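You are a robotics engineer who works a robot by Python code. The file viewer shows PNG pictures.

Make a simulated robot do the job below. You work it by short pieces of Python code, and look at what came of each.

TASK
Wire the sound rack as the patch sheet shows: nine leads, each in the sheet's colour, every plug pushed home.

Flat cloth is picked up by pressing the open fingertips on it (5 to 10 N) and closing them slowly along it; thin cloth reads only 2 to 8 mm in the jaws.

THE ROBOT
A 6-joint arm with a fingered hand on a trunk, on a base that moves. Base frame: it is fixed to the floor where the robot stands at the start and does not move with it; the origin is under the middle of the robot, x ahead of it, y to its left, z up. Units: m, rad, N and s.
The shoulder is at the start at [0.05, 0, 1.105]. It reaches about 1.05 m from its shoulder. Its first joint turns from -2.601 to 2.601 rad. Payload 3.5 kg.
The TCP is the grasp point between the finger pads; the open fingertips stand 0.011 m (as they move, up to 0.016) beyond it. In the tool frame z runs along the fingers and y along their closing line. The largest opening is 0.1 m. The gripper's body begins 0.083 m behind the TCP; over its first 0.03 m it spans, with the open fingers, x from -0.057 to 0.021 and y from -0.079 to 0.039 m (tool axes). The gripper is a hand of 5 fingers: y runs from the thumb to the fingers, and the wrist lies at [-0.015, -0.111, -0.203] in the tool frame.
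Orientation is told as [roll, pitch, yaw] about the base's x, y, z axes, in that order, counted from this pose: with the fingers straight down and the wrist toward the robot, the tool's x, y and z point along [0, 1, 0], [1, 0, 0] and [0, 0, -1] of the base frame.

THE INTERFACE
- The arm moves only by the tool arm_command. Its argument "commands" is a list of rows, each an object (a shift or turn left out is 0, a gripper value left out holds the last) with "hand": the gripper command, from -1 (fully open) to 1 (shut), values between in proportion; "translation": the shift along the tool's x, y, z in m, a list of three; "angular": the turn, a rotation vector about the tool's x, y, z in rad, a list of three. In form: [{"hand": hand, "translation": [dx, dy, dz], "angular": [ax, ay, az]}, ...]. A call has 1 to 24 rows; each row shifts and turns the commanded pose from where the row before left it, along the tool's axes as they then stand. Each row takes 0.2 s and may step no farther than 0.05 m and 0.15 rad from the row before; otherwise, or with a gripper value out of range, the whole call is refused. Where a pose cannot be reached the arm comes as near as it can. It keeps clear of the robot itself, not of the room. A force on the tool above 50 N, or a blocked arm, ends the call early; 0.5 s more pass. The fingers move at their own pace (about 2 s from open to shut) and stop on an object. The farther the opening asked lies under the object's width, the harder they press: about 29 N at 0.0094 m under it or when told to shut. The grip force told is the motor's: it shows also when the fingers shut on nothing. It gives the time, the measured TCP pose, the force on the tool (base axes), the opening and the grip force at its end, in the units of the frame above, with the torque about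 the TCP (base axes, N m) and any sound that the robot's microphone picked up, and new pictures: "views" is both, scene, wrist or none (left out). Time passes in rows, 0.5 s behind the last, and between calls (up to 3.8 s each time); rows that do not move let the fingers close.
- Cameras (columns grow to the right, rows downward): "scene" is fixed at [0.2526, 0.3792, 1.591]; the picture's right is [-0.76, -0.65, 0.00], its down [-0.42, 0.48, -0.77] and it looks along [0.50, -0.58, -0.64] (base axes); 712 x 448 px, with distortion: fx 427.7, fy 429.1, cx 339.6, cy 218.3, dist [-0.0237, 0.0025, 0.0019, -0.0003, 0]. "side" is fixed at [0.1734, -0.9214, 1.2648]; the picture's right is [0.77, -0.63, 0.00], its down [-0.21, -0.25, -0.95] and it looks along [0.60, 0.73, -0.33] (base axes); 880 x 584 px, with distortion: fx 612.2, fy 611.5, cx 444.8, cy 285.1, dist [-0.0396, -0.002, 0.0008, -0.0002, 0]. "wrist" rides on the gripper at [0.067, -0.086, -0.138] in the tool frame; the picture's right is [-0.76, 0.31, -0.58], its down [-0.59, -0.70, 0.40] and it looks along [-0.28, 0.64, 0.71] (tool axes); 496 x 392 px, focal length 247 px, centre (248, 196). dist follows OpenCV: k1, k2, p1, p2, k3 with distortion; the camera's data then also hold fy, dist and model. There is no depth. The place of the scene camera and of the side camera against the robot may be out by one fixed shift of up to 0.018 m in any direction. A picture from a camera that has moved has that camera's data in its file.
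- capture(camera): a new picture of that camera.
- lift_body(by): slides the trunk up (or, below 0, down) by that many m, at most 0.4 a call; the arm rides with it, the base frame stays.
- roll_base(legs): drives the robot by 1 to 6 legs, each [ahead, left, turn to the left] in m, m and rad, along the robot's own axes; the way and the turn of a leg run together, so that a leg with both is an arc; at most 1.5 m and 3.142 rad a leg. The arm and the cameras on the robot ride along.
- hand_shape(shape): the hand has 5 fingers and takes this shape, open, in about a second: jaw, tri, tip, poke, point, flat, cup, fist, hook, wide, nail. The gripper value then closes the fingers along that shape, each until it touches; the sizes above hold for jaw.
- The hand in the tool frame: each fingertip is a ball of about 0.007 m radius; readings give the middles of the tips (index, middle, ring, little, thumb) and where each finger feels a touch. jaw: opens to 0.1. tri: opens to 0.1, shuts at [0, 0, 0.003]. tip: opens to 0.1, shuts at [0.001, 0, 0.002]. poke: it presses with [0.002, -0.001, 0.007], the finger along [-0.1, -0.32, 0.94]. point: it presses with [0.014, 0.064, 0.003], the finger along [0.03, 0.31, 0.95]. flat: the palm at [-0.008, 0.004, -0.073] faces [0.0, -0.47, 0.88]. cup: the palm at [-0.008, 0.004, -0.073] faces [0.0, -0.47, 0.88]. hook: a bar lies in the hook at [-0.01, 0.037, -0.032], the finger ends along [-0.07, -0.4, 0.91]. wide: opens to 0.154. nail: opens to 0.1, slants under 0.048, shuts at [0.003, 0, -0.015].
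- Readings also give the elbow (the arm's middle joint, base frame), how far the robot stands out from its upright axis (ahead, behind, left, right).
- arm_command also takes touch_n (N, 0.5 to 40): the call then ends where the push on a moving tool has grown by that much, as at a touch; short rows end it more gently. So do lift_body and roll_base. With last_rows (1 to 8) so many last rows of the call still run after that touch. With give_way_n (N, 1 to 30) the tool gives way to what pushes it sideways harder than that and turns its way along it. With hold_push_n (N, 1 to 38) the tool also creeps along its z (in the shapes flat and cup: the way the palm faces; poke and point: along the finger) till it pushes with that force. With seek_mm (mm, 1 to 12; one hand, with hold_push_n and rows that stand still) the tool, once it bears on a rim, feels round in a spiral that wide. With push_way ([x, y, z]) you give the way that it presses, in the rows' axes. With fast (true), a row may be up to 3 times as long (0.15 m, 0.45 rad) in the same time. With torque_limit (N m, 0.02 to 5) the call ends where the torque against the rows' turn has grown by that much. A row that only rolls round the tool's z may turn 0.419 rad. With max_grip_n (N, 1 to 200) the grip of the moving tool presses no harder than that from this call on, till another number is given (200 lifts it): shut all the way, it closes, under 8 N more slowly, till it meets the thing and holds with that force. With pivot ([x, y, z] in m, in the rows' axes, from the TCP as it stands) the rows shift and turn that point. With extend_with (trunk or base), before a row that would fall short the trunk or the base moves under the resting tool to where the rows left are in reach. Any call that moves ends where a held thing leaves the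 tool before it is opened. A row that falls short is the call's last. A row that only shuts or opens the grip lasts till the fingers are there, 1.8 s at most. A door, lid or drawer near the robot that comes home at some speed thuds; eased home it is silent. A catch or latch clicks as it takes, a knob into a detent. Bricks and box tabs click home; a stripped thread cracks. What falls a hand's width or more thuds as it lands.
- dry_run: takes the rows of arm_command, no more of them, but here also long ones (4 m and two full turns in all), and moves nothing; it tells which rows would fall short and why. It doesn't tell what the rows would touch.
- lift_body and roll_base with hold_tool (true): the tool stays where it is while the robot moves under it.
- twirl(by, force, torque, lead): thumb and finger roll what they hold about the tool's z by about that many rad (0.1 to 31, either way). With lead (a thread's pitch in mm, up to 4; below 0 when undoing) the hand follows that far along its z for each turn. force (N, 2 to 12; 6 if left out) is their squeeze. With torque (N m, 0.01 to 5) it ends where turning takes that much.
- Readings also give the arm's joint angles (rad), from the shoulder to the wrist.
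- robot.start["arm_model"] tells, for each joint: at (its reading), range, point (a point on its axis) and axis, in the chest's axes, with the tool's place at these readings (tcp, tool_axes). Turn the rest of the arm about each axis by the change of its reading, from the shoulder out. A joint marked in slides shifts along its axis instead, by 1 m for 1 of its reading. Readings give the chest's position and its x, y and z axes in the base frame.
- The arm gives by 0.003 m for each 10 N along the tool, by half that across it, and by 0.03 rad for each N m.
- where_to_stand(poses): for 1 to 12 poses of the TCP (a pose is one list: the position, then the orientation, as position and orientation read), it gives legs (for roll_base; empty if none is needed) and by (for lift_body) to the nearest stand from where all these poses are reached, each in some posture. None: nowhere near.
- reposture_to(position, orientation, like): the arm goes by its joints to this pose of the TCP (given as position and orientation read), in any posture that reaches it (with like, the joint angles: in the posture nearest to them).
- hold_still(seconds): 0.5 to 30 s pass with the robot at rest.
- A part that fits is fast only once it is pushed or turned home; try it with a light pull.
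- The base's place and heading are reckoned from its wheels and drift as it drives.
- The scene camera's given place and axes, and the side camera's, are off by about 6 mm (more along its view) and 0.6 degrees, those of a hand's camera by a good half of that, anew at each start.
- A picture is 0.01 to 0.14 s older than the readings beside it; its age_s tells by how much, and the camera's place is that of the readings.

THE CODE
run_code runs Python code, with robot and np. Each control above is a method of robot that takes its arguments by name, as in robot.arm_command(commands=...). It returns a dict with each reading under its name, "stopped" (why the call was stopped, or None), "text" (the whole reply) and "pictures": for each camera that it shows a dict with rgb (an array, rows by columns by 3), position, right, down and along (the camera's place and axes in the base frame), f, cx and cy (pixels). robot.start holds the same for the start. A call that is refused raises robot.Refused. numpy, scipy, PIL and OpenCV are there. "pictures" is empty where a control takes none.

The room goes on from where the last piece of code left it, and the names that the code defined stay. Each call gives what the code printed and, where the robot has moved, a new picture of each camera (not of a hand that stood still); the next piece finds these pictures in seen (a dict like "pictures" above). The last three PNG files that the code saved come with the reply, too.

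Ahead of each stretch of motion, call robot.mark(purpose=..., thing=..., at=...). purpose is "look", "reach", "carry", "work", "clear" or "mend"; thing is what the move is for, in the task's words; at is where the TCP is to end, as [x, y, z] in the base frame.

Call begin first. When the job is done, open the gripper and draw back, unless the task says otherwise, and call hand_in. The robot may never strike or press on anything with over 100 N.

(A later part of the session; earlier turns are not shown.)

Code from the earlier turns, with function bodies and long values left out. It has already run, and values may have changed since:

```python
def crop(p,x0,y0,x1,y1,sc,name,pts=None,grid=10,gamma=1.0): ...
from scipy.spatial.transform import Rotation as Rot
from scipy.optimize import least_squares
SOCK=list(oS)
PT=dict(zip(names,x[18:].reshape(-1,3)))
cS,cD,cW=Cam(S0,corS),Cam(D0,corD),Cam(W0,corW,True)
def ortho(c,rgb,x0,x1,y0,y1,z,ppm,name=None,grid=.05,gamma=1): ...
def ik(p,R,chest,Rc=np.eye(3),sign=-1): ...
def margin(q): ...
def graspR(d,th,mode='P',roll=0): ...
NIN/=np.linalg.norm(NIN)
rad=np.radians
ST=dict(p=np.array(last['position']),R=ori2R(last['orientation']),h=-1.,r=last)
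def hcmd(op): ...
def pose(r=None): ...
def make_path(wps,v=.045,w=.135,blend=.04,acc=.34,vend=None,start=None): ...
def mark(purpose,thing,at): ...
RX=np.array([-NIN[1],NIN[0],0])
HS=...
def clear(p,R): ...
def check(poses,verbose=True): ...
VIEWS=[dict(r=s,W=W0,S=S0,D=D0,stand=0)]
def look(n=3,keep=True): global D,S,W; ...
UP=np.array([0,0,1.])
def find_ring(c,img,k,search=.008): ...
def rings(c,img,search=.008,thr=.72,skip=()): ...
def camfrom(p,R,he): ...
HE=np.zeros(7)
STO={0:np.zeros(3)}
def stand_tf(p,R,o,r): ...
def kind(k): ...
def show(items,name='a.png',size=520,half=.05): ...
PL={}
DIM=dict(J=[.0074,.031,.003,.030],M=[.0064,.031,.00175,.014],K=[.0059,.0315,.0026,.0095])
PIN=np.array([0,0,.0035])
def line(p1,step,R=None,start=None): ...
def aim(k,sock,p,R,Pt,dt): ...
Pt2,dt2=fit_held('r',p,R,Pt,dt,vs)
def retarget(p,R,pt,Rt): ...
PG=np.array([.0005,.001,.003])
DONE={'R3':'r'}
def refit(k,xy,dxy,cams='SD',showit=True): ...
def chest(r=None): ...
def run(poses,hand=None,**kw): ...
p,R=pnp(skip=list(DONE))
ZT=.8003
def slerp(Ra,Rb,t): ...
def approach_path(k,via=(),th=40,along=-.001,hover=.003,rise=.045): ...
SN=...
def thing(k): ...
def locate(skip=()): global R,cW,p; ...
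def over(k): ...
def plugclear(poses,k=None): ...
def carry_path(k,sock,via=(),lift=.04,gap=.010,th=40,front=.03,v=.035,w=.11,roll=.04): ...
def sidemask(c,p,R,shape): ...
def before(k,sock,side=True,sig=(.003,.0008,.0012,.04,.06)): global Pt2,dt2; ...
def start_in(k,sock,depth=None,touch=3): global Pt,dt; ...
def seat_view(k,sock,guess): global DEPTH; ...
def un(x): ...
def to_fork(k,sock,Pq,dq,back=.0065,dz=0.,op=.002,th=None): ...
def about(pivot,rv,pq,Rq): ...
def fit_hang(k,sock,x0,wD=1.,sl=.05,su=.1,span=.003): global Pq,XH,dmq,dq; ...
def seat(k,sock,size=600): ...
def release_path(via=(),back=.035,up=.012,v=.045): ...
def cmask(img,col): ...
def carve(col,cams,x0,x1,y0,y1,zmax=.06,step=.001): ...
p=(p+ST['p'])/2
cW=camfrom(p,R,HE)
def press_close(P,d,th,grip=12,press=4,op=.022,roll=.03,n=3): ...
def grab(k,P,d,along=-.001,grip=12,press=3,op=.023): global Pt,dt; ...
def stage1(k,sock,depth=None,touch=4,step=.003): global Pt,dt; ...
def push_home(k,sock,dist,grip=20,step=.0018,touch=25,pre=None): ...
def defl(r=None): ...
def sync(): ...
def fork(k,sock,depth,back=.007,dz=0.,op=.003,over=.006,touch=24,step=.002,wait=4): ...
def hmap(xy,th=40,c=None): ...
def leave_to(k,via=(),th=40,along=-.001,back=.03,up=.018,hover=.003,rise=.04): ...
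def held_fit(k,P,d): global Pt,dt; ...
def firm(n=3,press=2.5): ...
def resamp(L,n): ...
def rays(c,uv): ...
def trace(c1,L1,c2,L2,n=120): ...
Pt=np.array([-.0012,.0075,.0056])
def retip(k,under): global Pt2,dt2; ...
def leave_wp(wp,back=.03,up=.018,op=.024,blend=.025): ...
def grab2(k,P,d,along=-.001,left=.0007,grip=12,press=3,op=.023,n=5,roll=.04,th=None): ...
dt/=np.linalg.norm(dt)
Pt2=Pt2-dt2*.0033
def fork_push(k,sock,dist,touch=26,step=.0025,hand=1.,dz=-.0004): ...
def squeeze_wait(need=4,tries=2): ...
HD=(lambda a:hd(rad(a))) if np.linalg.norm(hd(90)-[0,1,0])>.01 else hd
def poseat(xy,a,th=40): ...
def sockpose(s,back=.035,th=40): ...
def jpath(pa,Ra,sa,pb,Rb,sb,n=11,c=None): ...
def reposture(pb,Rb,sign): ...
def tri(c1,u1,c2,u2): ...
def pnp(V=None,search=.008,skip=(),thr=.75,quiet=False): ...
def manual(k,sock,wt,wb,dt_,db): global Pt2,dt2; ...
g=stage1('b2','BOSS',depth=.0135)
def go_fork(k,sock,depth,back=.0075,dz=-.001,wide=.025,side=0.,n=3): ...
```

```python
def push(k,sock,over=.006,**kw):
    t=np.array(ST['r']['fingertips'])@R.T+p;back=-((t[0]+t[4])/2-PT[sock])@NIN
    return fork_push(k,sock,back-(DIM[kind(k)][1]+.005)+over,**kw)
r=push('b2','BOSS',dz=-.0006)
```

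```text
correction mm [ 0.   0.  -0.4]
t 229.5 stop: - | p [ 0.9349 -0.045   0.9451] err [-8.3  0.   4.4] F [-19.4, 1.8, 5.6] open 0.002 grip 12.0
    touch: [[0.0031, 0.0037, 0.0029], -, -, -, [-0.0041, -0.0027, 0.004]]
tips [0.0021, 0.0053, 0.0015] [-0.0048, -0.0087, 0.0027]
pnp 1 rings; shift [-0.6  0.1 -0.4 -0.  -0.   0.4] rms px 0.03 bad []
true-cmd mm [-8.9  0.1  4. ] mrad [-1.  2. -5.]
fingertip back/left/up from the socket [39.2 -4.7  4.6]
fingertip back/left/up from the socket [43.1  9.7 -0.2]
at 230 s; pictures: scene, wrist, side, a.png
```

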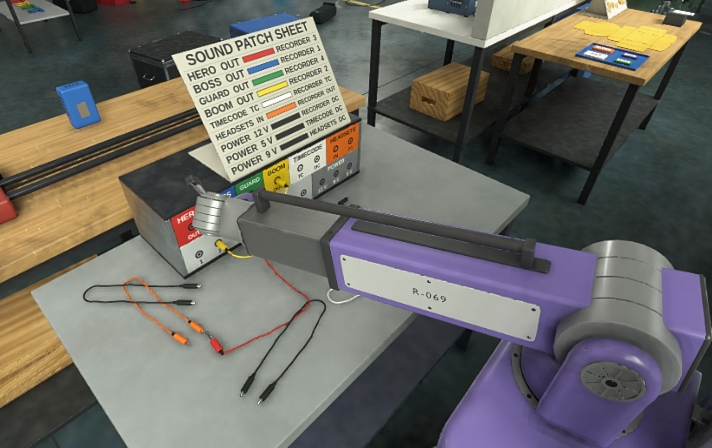

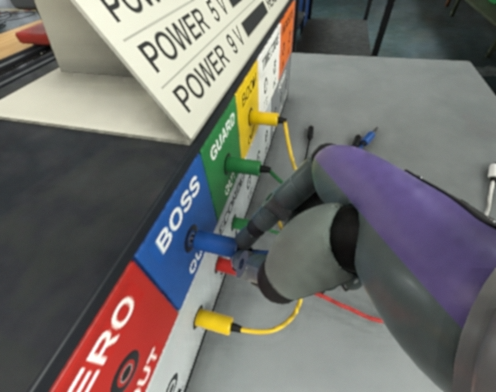

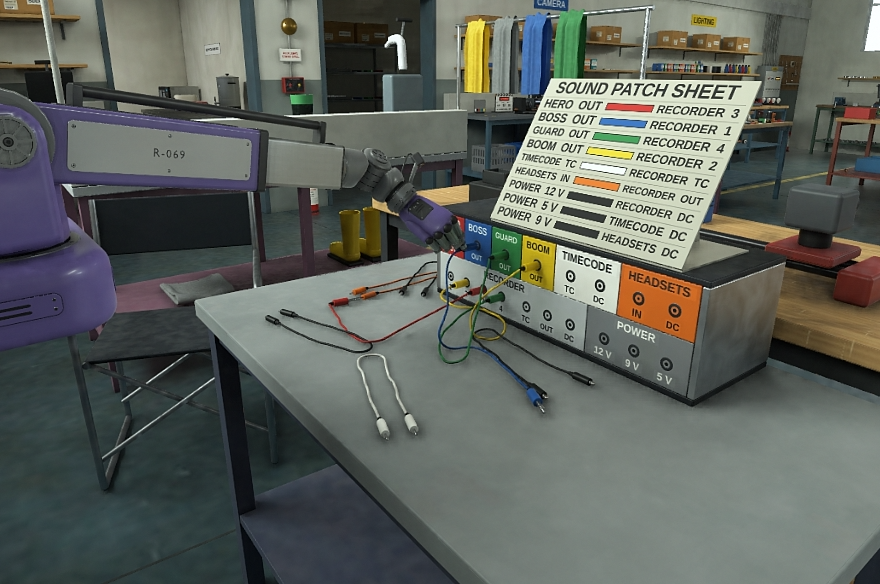

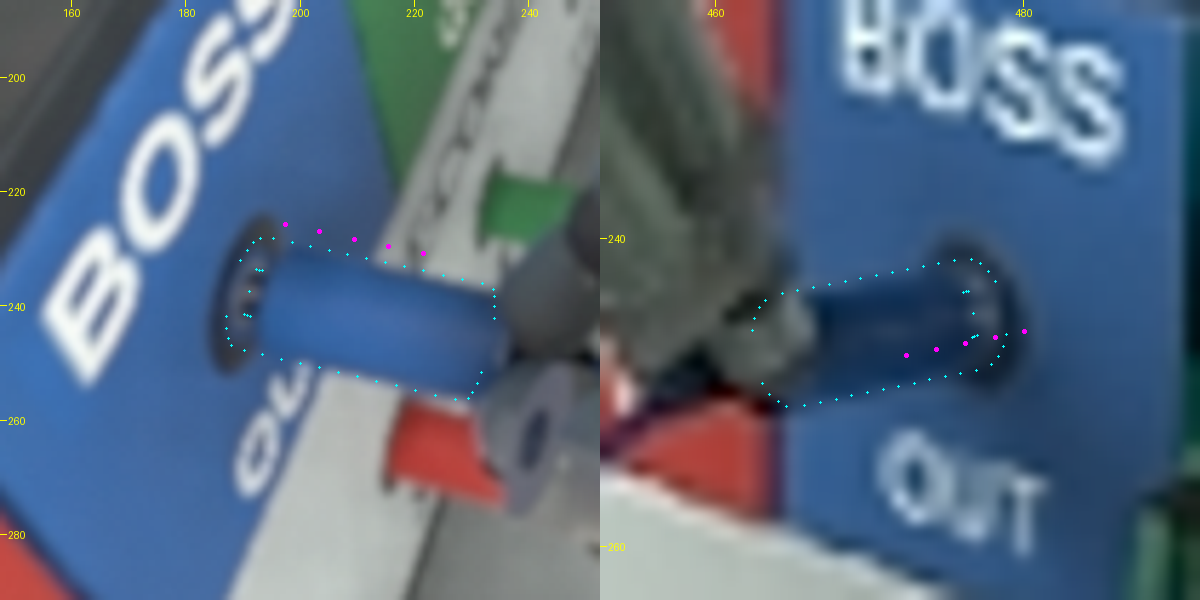

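```python
p1=ST['p']-NIN*.0135-UP*.0012
path=[((ST['p']+p1)/2,ST['R']),(p1,ST['R']),(p1,ST['R']),(p1,ST['R']),(p1,ST['R'])]
mark('mend',thing('b2')+': tips behind its shoulder',p1)
r=run(path,[hcmd(.014)]*2+[1.]*3);print('tips',r['fingertips'][0],r['fingertips'][4])
robot.capture(camera='wrist');locate(skip=['BOSS']);seat('b2','BOSS')
```

```text
t 231.0 stop: - | p [ 0.9301 -0.0444  0.9406] err [0.4 0.  1.1] F [3.6, -0.8, 4.9] open 0.0 grip 11.5
    mean force: [1.12, 0.45, 3.22]
    touch: [[0.001, 0.0044, 0.0026], -, -, -, [0.0026, -0.0031, 0.0043]]
tips [0.0014, 0.0082, 0.0018] [0.0012, -0.0071, 0.0045]
pnp 1 rings; shift [ 0.3 -0.   0.2  0.1  0.  -0.2] rms px 0.01 bad []
true-cmd mm [0.7 0.  1.3] mrad [-0. -3.  1.]
fingertip back/left/up from the socket [43.5 -7.2 -0.1]
fingertip back/left/up from the socket [41.3  8.1 -1.7]
at 231 s; pictures: scene, wrist, side, a.png
```

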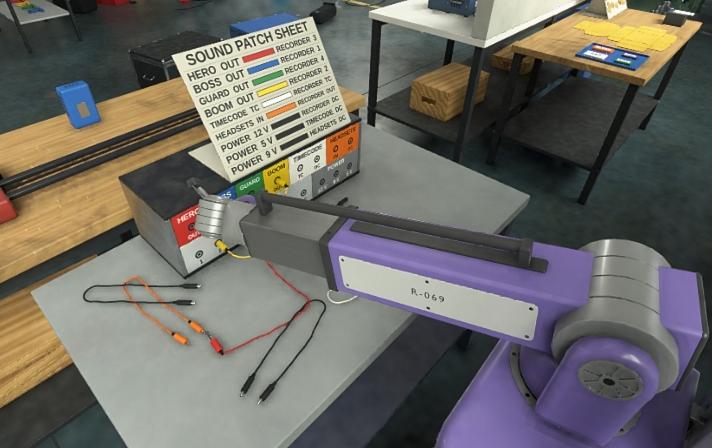

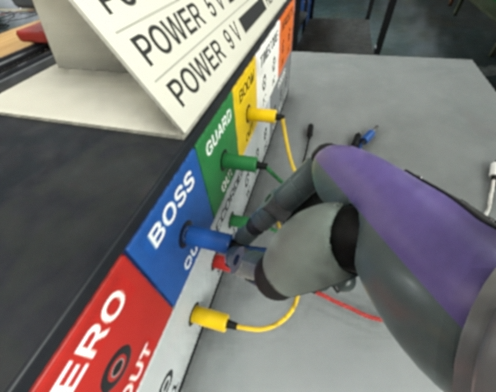

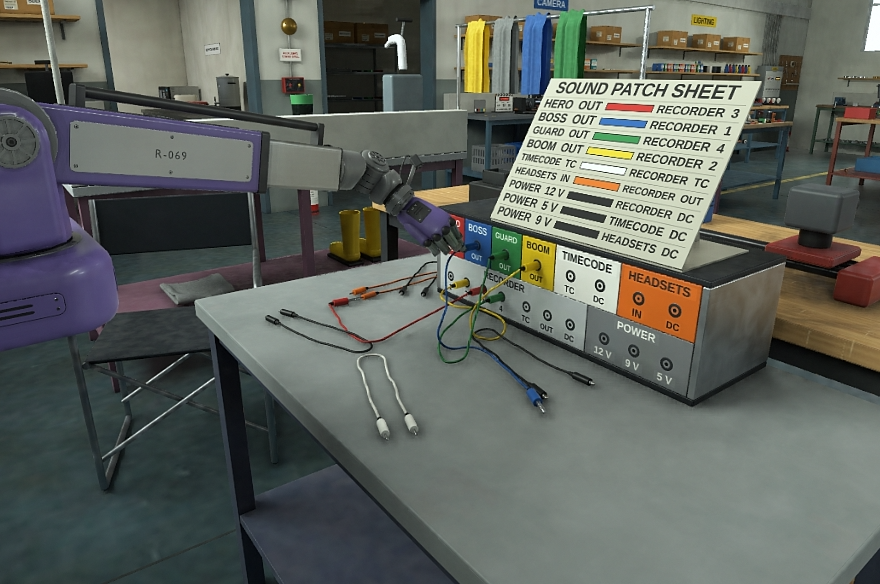

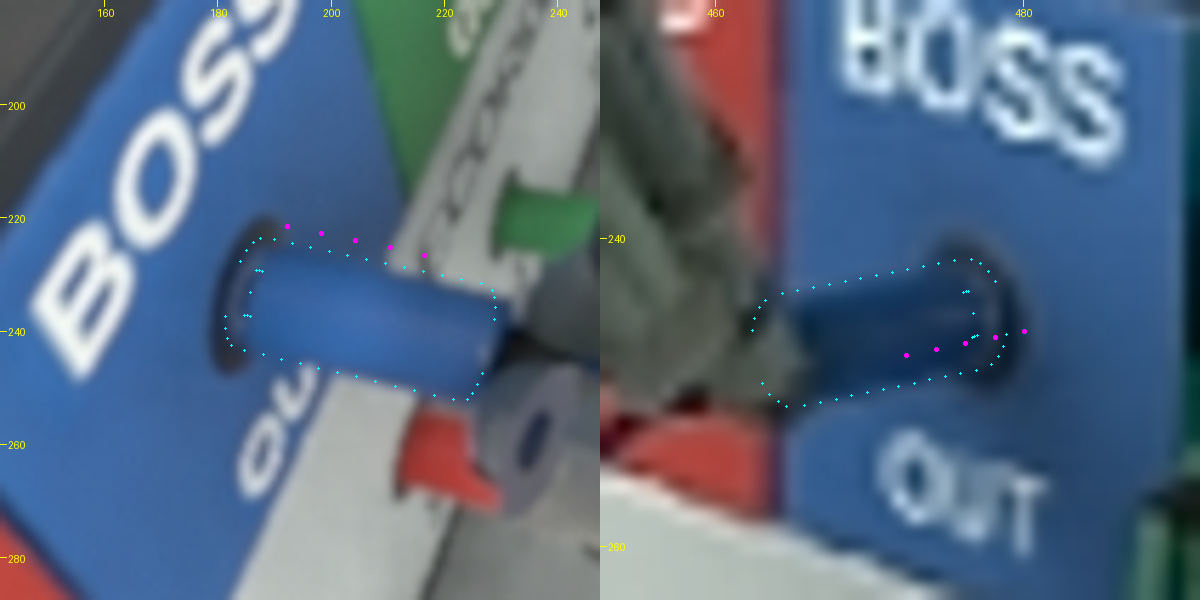

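```python
path=line(ST['p']+NIN*.012,.0017)
mark('work',thing('b2')+' into '+SN['BOSS'],path[-1][0])
r=run(path,hand=1.,give_way_n=1.5,touch_n=28);print('tips',r['fingertips'][0],r['fingertips'][4])
robot.capture(camera='wrist');locate(skip=['BOSS']);seat('b2','BOSS')
```

```text
t 233.1 stop: - | p [ 0.9372 -0.0445  0.9432] err [-4.5  0.4  3.7] F [-11.5, 0.9, 2.4] open 0.0 grip 12.9
    touch: [[0.0003, 0.0058, 0.0042], -, -, -, [-0.0028, -0.001, 0.0037]]
    heard: snap
tips [0.0023, 0.0091, 0.0023] [-0.0036, -0.0065, 0.0032]
pnp 1 rings; shift [-0.3 -0.  -0.1 -0.1 -0.   0.2] rms px 0.01 bad []
true-cmd mm [-4.8  0.4  3.6] mrad [  4. -35.   8.]
fingertip back/left/up from the socket [35.9 -7.9  2.5]
fingertip back/left/up from the socket [39.3  8.  -1.4]
at 233 s; pictures: scene, wrist, side, a.png
```

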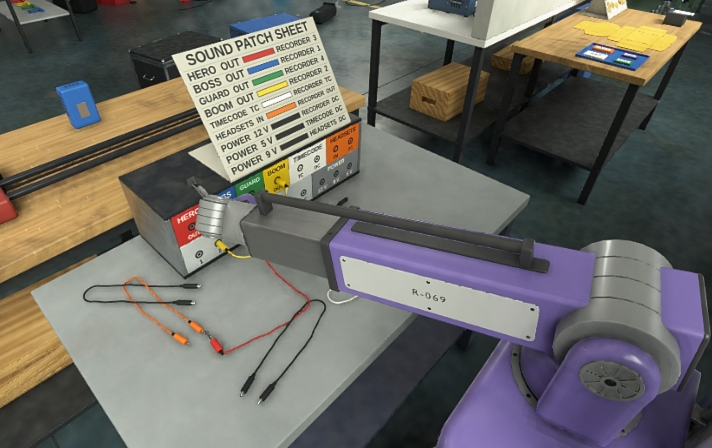

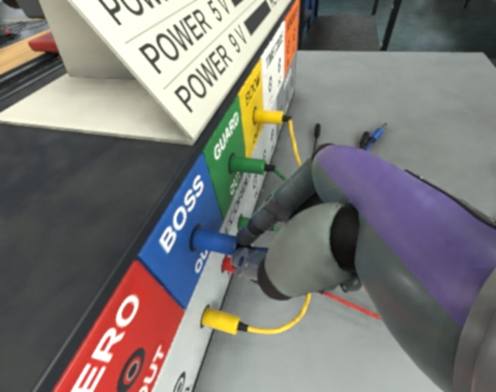

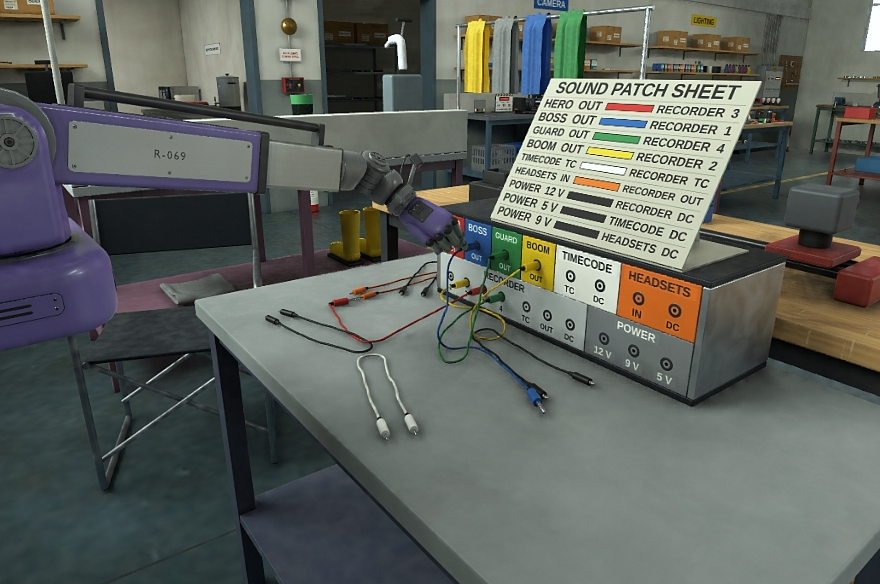

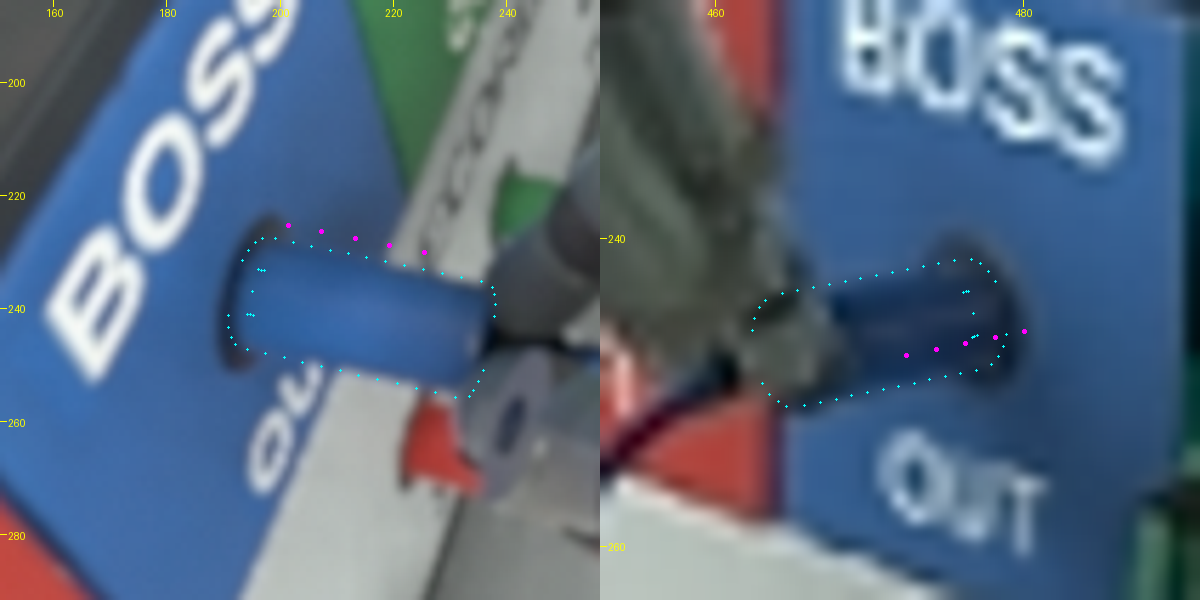

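```python
DONE['BOSS']='b'
def sync():
    F=np.linalg.norm(ST['r']['contact_force']);ST['p']=p-(2*defl() if F>4 else 0);ST['R']=R.copy()
sync()
z=ZT+.0074;A_=cD.onz((535,397),z)
it=refit('b1',A_[:2],(cD.onz((544,411),z)-A_)[:2],'DW')+refit('C2',PL['C2'][0][:2],PL['C2'][1][:2],'DW')
show(it,size=450)
ortho(cD,D['rgb'],.65,1.0,-.5,.05,ZT+.005,2200,'c.png')
crop(D,420,240,610,430,6,'b.png',grid=20)
```

```text
b1 [ 0.7856 -0.3884  0.8077] [-0.4614 -0.8872  0.    ]
C2 [ 0.8061 -0.3755  0.8062] [-0.2131 -0.977   0.    ]
at 233 s; pictures: a.png, c.png, b.png
```

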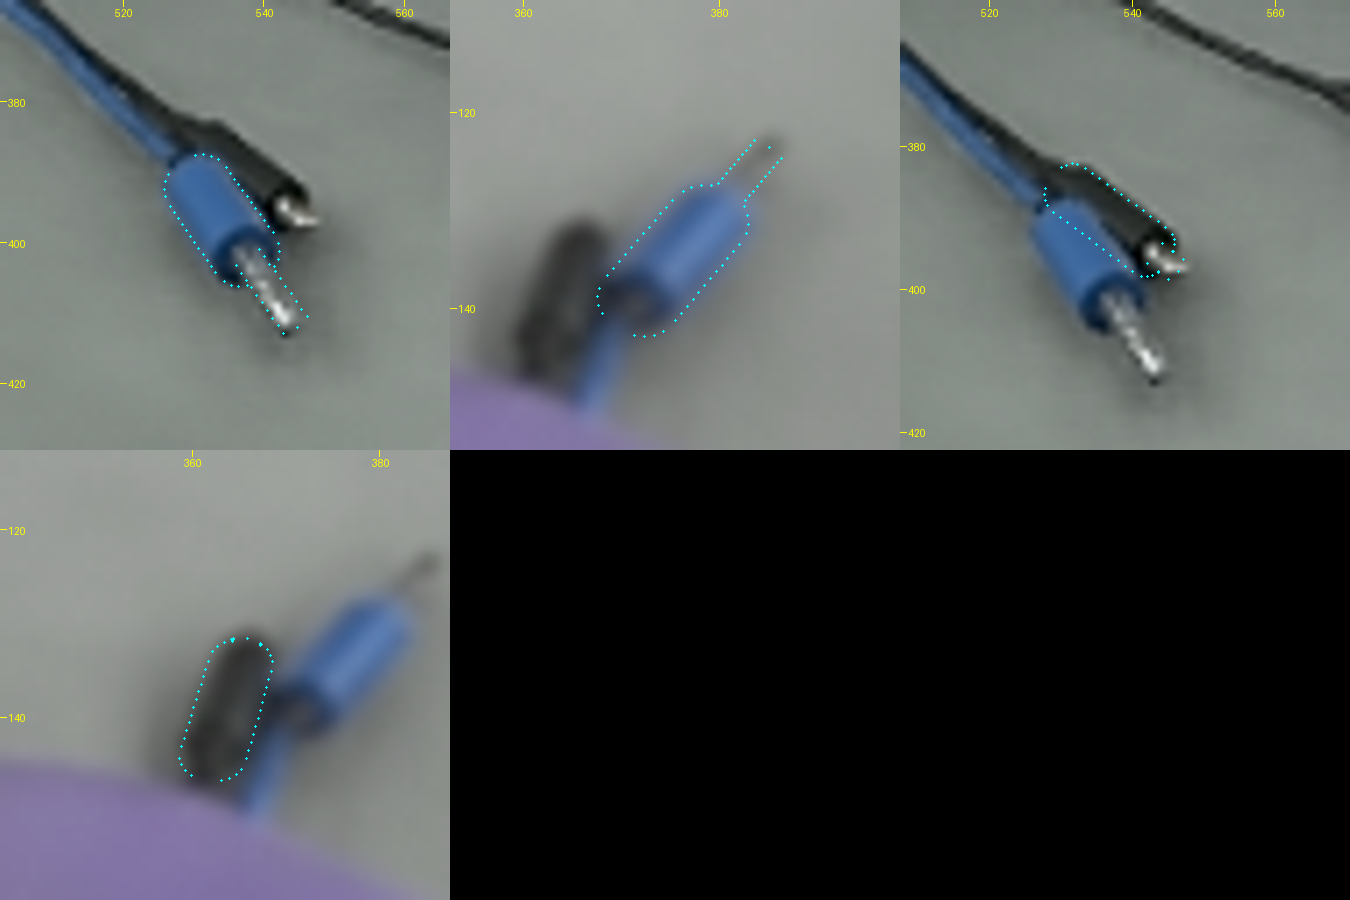

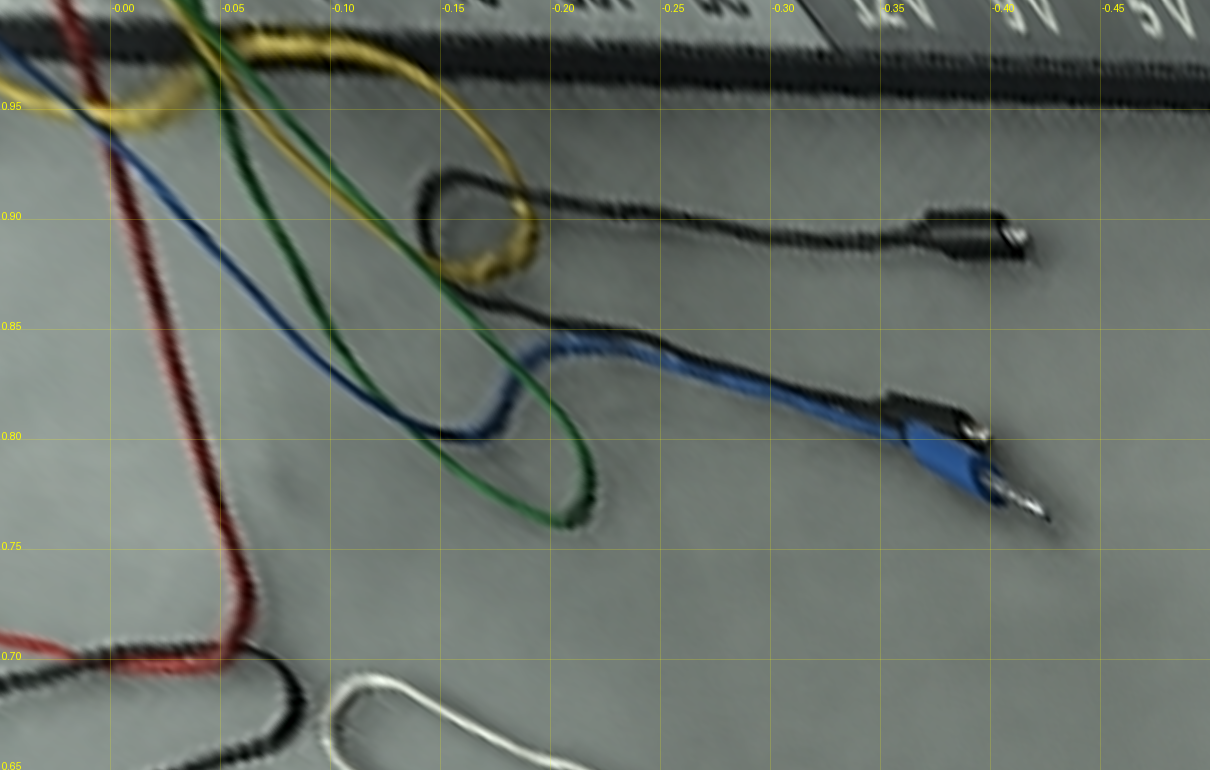

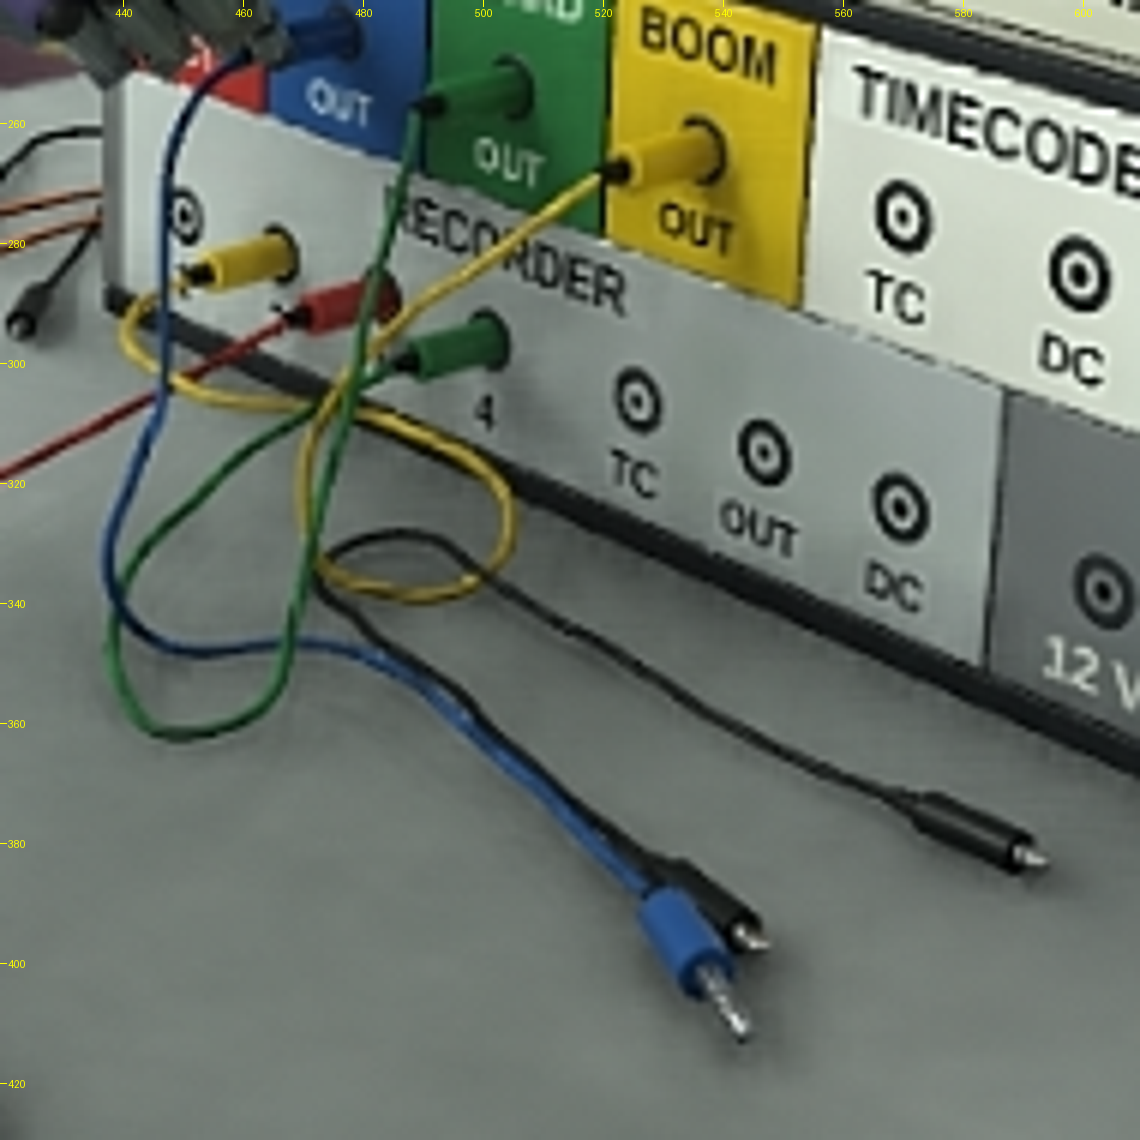

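```python
def leave_wp(wp,back=.03,up=.018,op=.024,blend=.025,unload=.0065):
    p0=ST['p']-NIN*unload
    rest=make_path([(p0-NIN*back+[0,0,up],ST['R'])]+wp,blend=blend,acc=.25,start=(p0,ST['R']))
    path=[((ST['p']+p0)/2,ST['R']),(p0,ST['R']),(p0,ST['R'])]+rest
    check(path);plugclear(path[5:]);return path,[hcmd(op)]*len(path)
HS[-1,3]=.048
P,d=PL['b1'];d=HD(-119);PL['b1']=(P,d);lf=np.cross(UP,d)
Rg=graspR(HD(-110),rad(16),roll=.03);pg=P+d*.004-lf*.0045-Rg@PIN;pg[2]=ZT+.009-(Rg@PIN)[2]
path,hs=leave_wp([(np.array([.80,-.17,.965]),slerp(ST['R'],Rg,.4)),(pg+[0,0.02,.07],slerp(ST['R'],Rg,.97)),(pg+[0,0,.016],Rg)],op=.020)
print(clear(pg,Rg)[1].round(3),margin(ik(pg,Rg,*chest(),1)))
```

```text
22 rows; margin -0.001 (joint 4, row 21) max step [0.05 0.03 0.   0.02 0.05 0.09 0.06] end [0.41 1.34 0.   0.31 2.86 1.95 0.01] | table 0.038 (21, 4) rack 0.017 (21, 17)
gap to seated plugs 0.030, pin to rack 9.000
[0.192 0.152 0.2   0.192 0.135 0.122 0.12  0.158 0.15  0.146 0.183 0.19  0.168 0.124 0.134 0.069 0.081 0.012 0.056 0.126] (np.float64(-0.0025950055400767447), 4)
at 233 s; pictures: none, as the robot has not moved
```

```python
def scan(Pxy,ths,hs_,sign=1,roll=.03):
    print('    '+''.join('%14d'%h for h in hs_))
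    for th in ths:
        o=''
        for h in hs_:
            Rg=graspR(HD(h),rad(th),roll=roll);pg=np.r_[Pxy[:2],ZT+.0092]-Rg@PIN;m=margin(ik(pg,Rg,*chest(),sign));o+='  %5.2f/%d %4.0f'%(m[0],m[1],clear(pg,Rg)[1].min()*1e3)
        print('%3d '%th,o)
scan(pg,(15,20,25,30,35,40),(-115,-110,-105,-100,-95,-90))
```

```text
-115          -110          -105          -100           -95           -90
 15    -0.06/4   11  -0.02/4   13   0.03/4   16   0.07/4   21   0.11/4   26   0.15/4   31
 20    -0.00/4    3   0.05/4    7   0.09/4   12   0.13/4   17   0.17/5   24   0.20/5   31
 25     0.04/3   -4   0.07/5    1   0.10/5    8   0.14/5   15   0.18/5   23   0.22/5   31
 30     0.02/3  -10   0.06/5   -3   0.10/5    4   0.14/5   12   0.18/5   22   0.23/5   32
 35    -0.00/3  -16   0.05/3   -8   0.09/5    1   0.14/5   10   0.18/5   21   0.23/5   32
 40    -0.03/3  -21   0.03/3  -13   0.09/5   -3   0.13/5    8   0.18/5   20   0.24/5   32
at 233 s; pictures: none, as the robot has not moved
```

```python
Rg=graspR(HD(-106),rad(20),roll=.03);pg=P+d*.006-lf*.004-Rg@PIN;pg[2]=ZT+.009-(Rg@PIN)[2]
path,hs=leave_wp([(np.array([.79,-.18,.965]),slerp(ST['R'],Rg,.4)),(pg+[-.008,0.02,.07],slerp(ST['R'],Rg,.97)),(pg+[0,0,.015],Rg)],op=.020)
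mark('reach',thing('b1'),path[-1][0])
r=run(path,hs)
robot.capture(camera='wrist')
P,d=over('b1')
crop(D,490,340,590,430,9,'b.png',grid=20)
```

```text
21 rows; margin 0.052 (joint 5, row 17) max step [0.05 0.03 0.   0.03 0.05 0.09 0.06] end [ 0.39  1.33  0.    0.3   2.78  1.93 -0.01] | table 0.036 (20, 4) rack 0.015 (20, 17)
gap to seated plugs 0.032, pin to rack 9.000
t 238.4 stop: - | p [ 0.7832 -0.3908  0.8284] err [ 3.7 -0.3  0.8] F [0.0, 0.8, 0.2] open 0.0203 grip 0.0
no rings
true-cmd mm [ 3.7 -0.3  0.8] mrad [-2.  1.  3.]
planned plug from pinch along/left/up mm [ -4.5   0.6 -17.4] turn 0.0
seen plug from pinch along/left/up mm [ -5.7   1.5 -17.4] turn 0.028
at 238 s; pictures: scene, wrist, side, a.png, b.png
```

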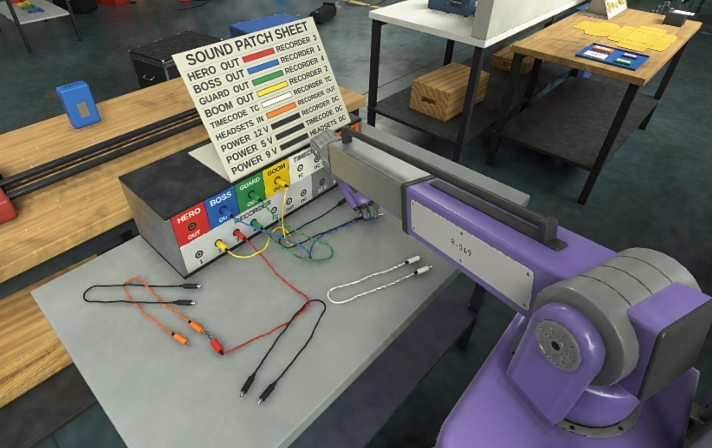

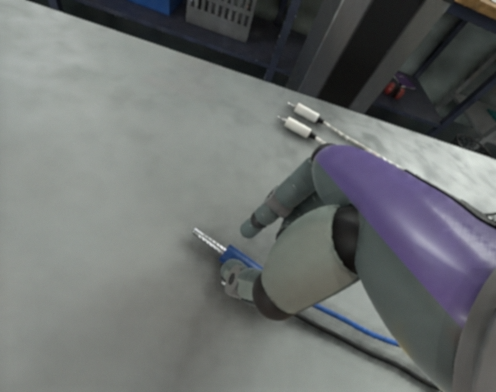

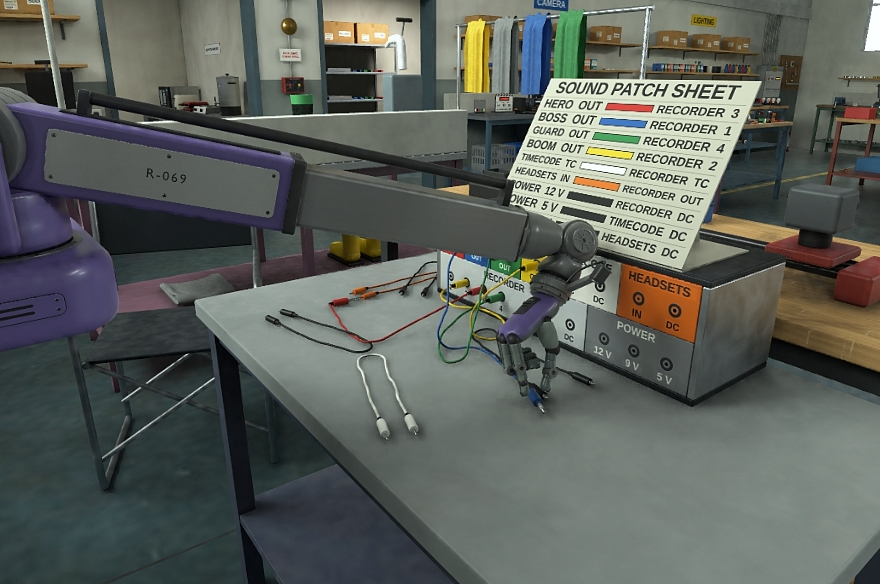

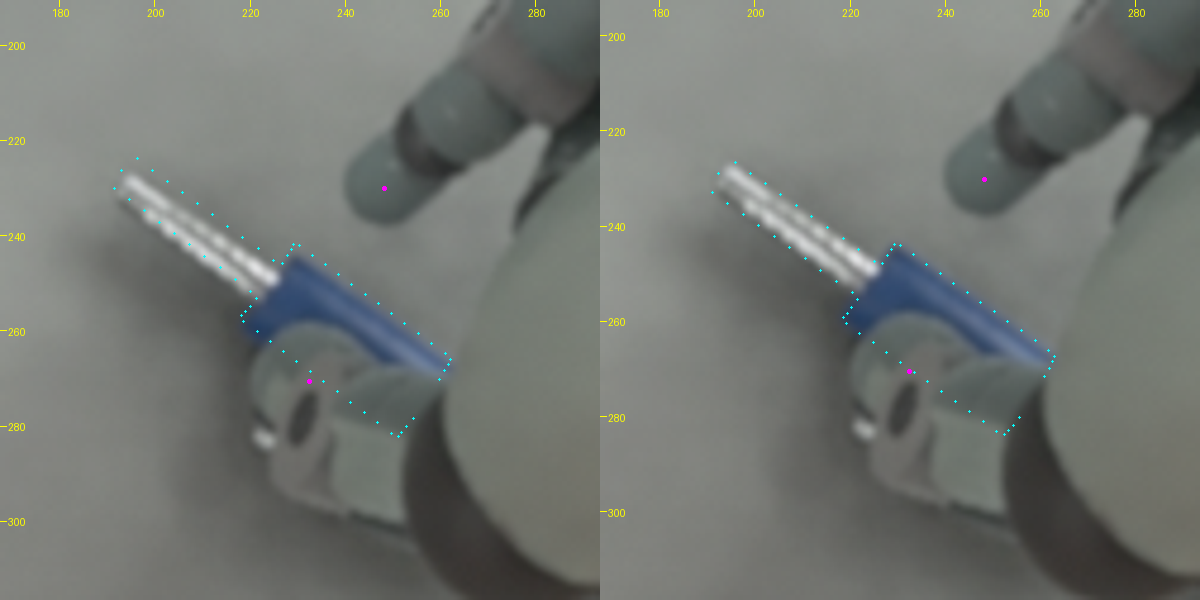

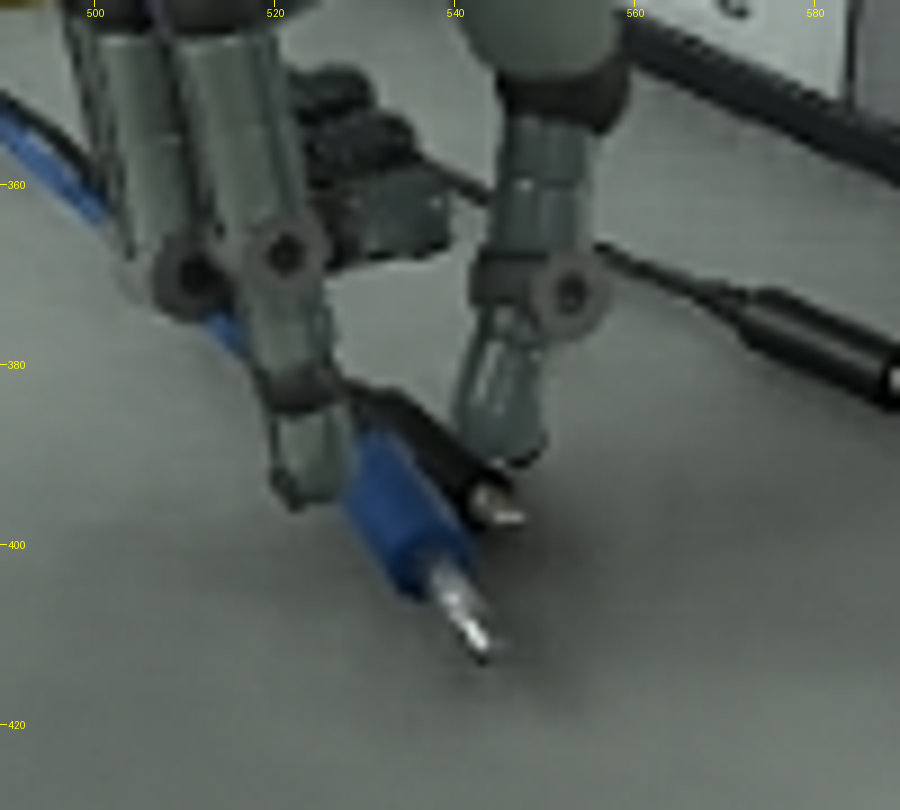

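```python
sync();lf=np.cross(UP,d)
t=np.array(ST['r']['fingertips'])@R.T+p
goal=P+d*.0035+lf*.0112;goal[2]=ZT+.0095
e=goal-t[4];print(e, 'index at',[(t[0]+e-P)@v for v in(d,lf,UP)])
eh=e*[1,1,0]
path=[(ST['p']+eh*min(1,(i+1)/2)+UP*e[2]*f,ST['R']) for i,f in enumerate((.1,.3,.55,.8,1))]
check(path);mark('reach',thing('b1'),path[-1][0])
r=run(path,touch_n=4)
robot.capture(camera='wrist');PL['b1']=(P,d);P,d=over('b1')
crop(D,490,340,590,430,9,'b.png',grid=20)
```

```text
[-0.0047  0.0012 -0.0167] index at [np.float64(0.010221203436421931), np.float64(-0.022878153330342543), np.float64(-0.0006266994627022182)]
5 rows; margin 0.083 (joint 5, row 0) max step [0.   0.01 0.   0.   0.   0.   0.  ] end [ 0.39  1.31  0.    0.3   2.78  1.91 -0.  ] | table 0.020 (4, 4) rack 0.012 (4, 17)
t 239.8 stop: - | p [ 0.7764 -0.3904  0.8128] err [-2.1 -0.8  1.1] F [-0.3, -0.6, 0.6] open 0.0204 grip 0.1
    touch: [-, -, -, -, [-0.0059, -0.0201, 0.0075]]
no rings
true-cmd mm [-2.1 -0.8  1.1] mrad [0. 0. 0.]
planned plug from pinch along/left/up mm [-8.4  7.9 -1.8] turn 0.0
seen plug from pinch along/left/up mm [-7.2  7.4 -1.8] turn 0.006
at 240 s; pictures: scene, wrist, side, a.png, b.png
```

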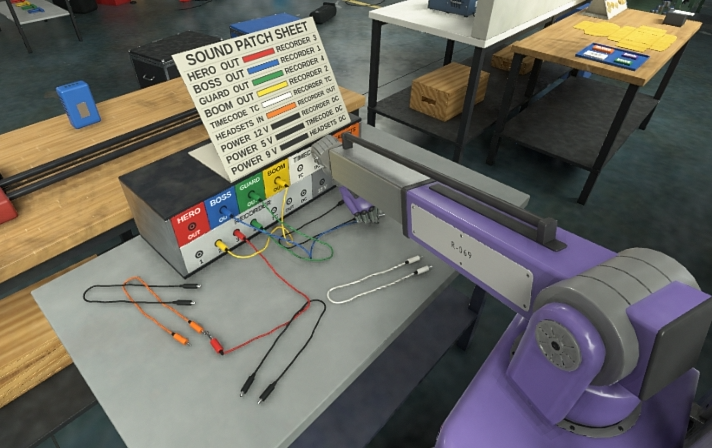

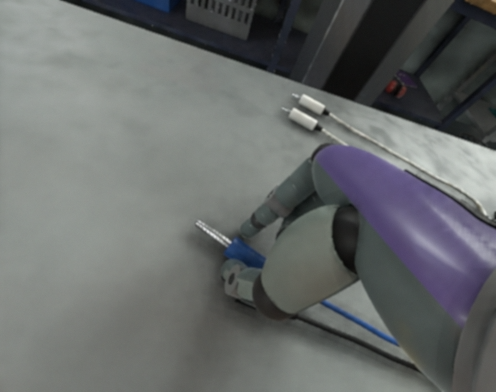

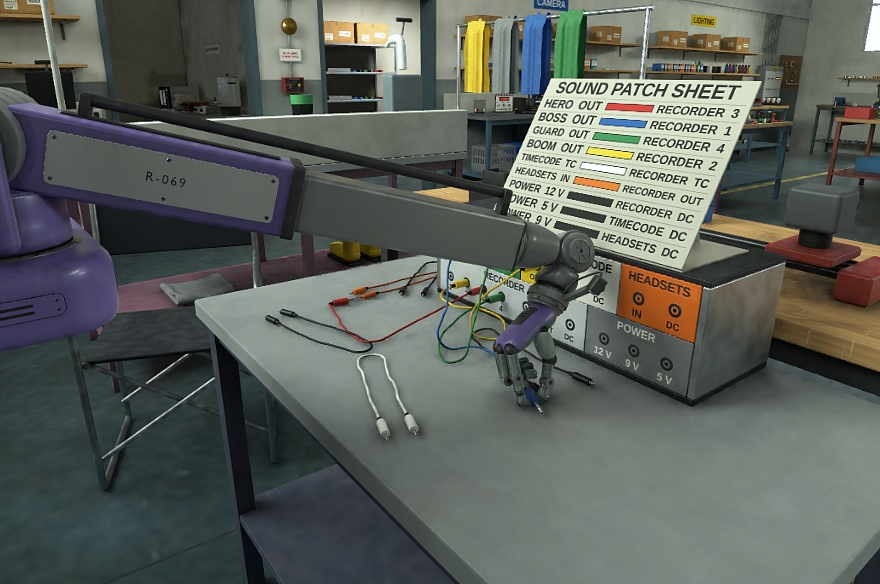

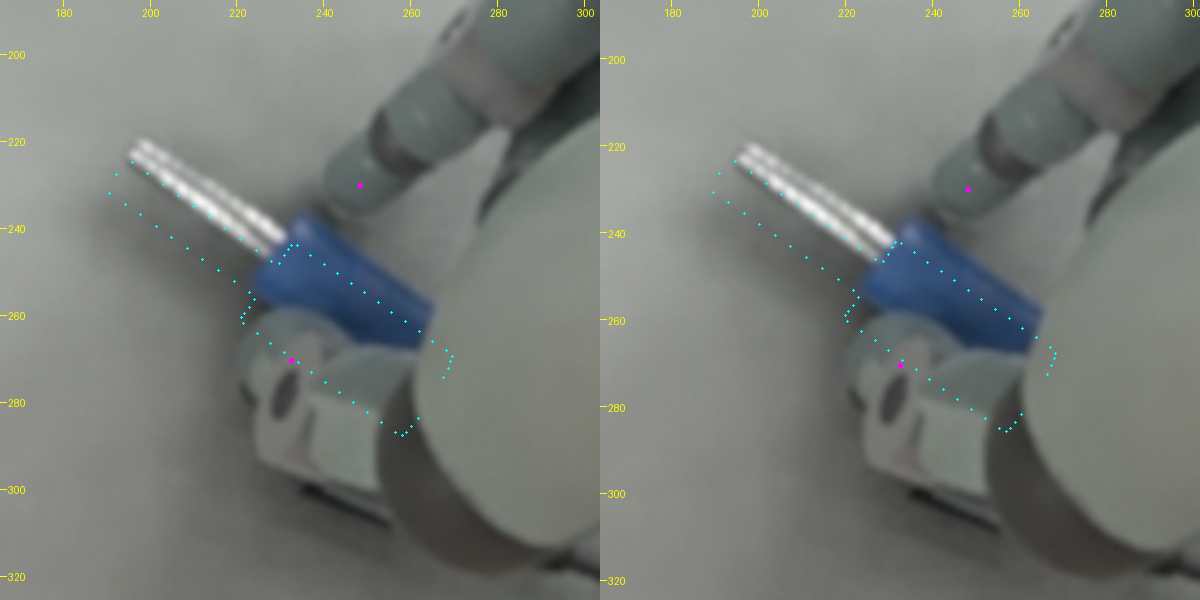

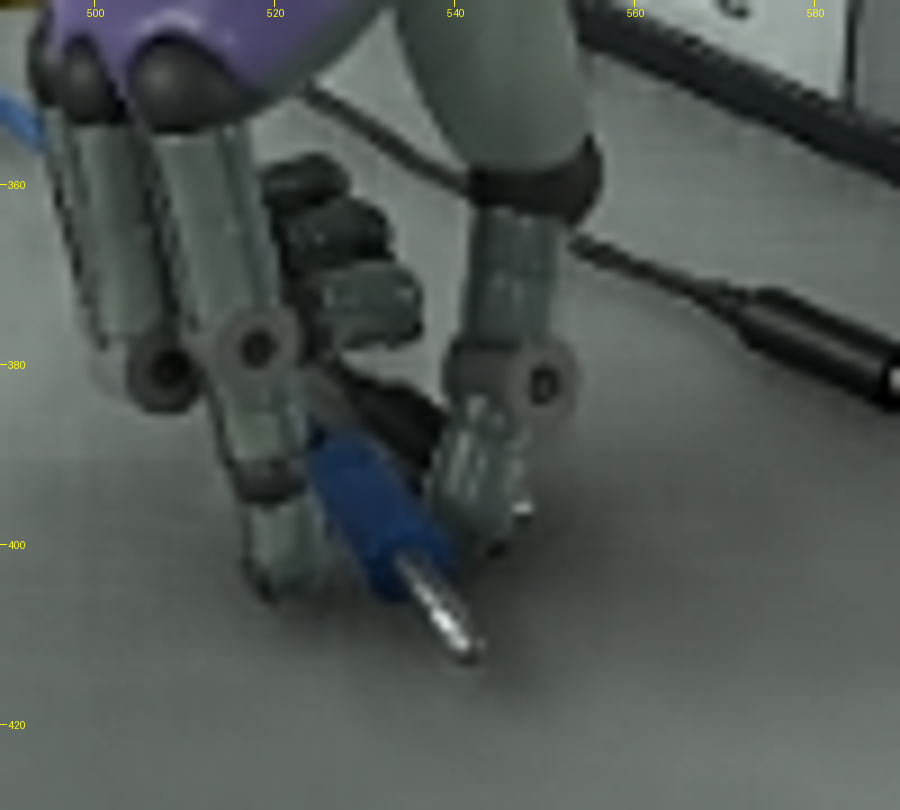

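```python
def close_here(k,P,d,grip=12,press=3,n=5,op=.02):
    Rg=ST['R'];r=run([(ST['p'],Rg)]*(2+n),[hcmd(op)]*2+[1]*n,hold_push_n=press,push_way=[float(v) for v in Rg.T@[0,0,-1.]],max_grip_n=grip);ST['h']=1.
    print('tips',r['fingertips'][0],r['fingertips'][4]);held_fit(k,P,d)
close_here('b1',P-lf*.005,d)
t=np.array(ST['r']['fingertips']);print('along from centre',[(t[i]-Pt)@dt for i in(0,4)])
crop(D,490,340,590,430,9,'b.png',grid=20)
```

```text
t 242.3 stop: - | p [ 0.7763 -0.3904  0.8126] err [-2.2 -0.8  0.9] F [0.2, 0.2, 2.6] open 0.0087 grip 11.9
    mean force: [0.38, -0.01, 2.43]
    touch: [[0.0015, 0.0083, 0.004], -, -, -, [-0.0008, -0.007, 0.004]]
tips [0.0014, 0.0123, 0.0035] [0.001, -0.0114, 0.0032]
no rings
true-cmd mm [-2.2 -0.8  0.9] mrad [-0. -1.  1.]
in hand [-0.0067  0.0001  0.0028] [0.9319 0.1351 0.3367] under the tips by 2.2 mm
along from centre [np.float64(0.009409499267902873), np.float64(0.005734077102179347)]
at 242 s; pictures: scene, wrist, side, a.png, b.png
```

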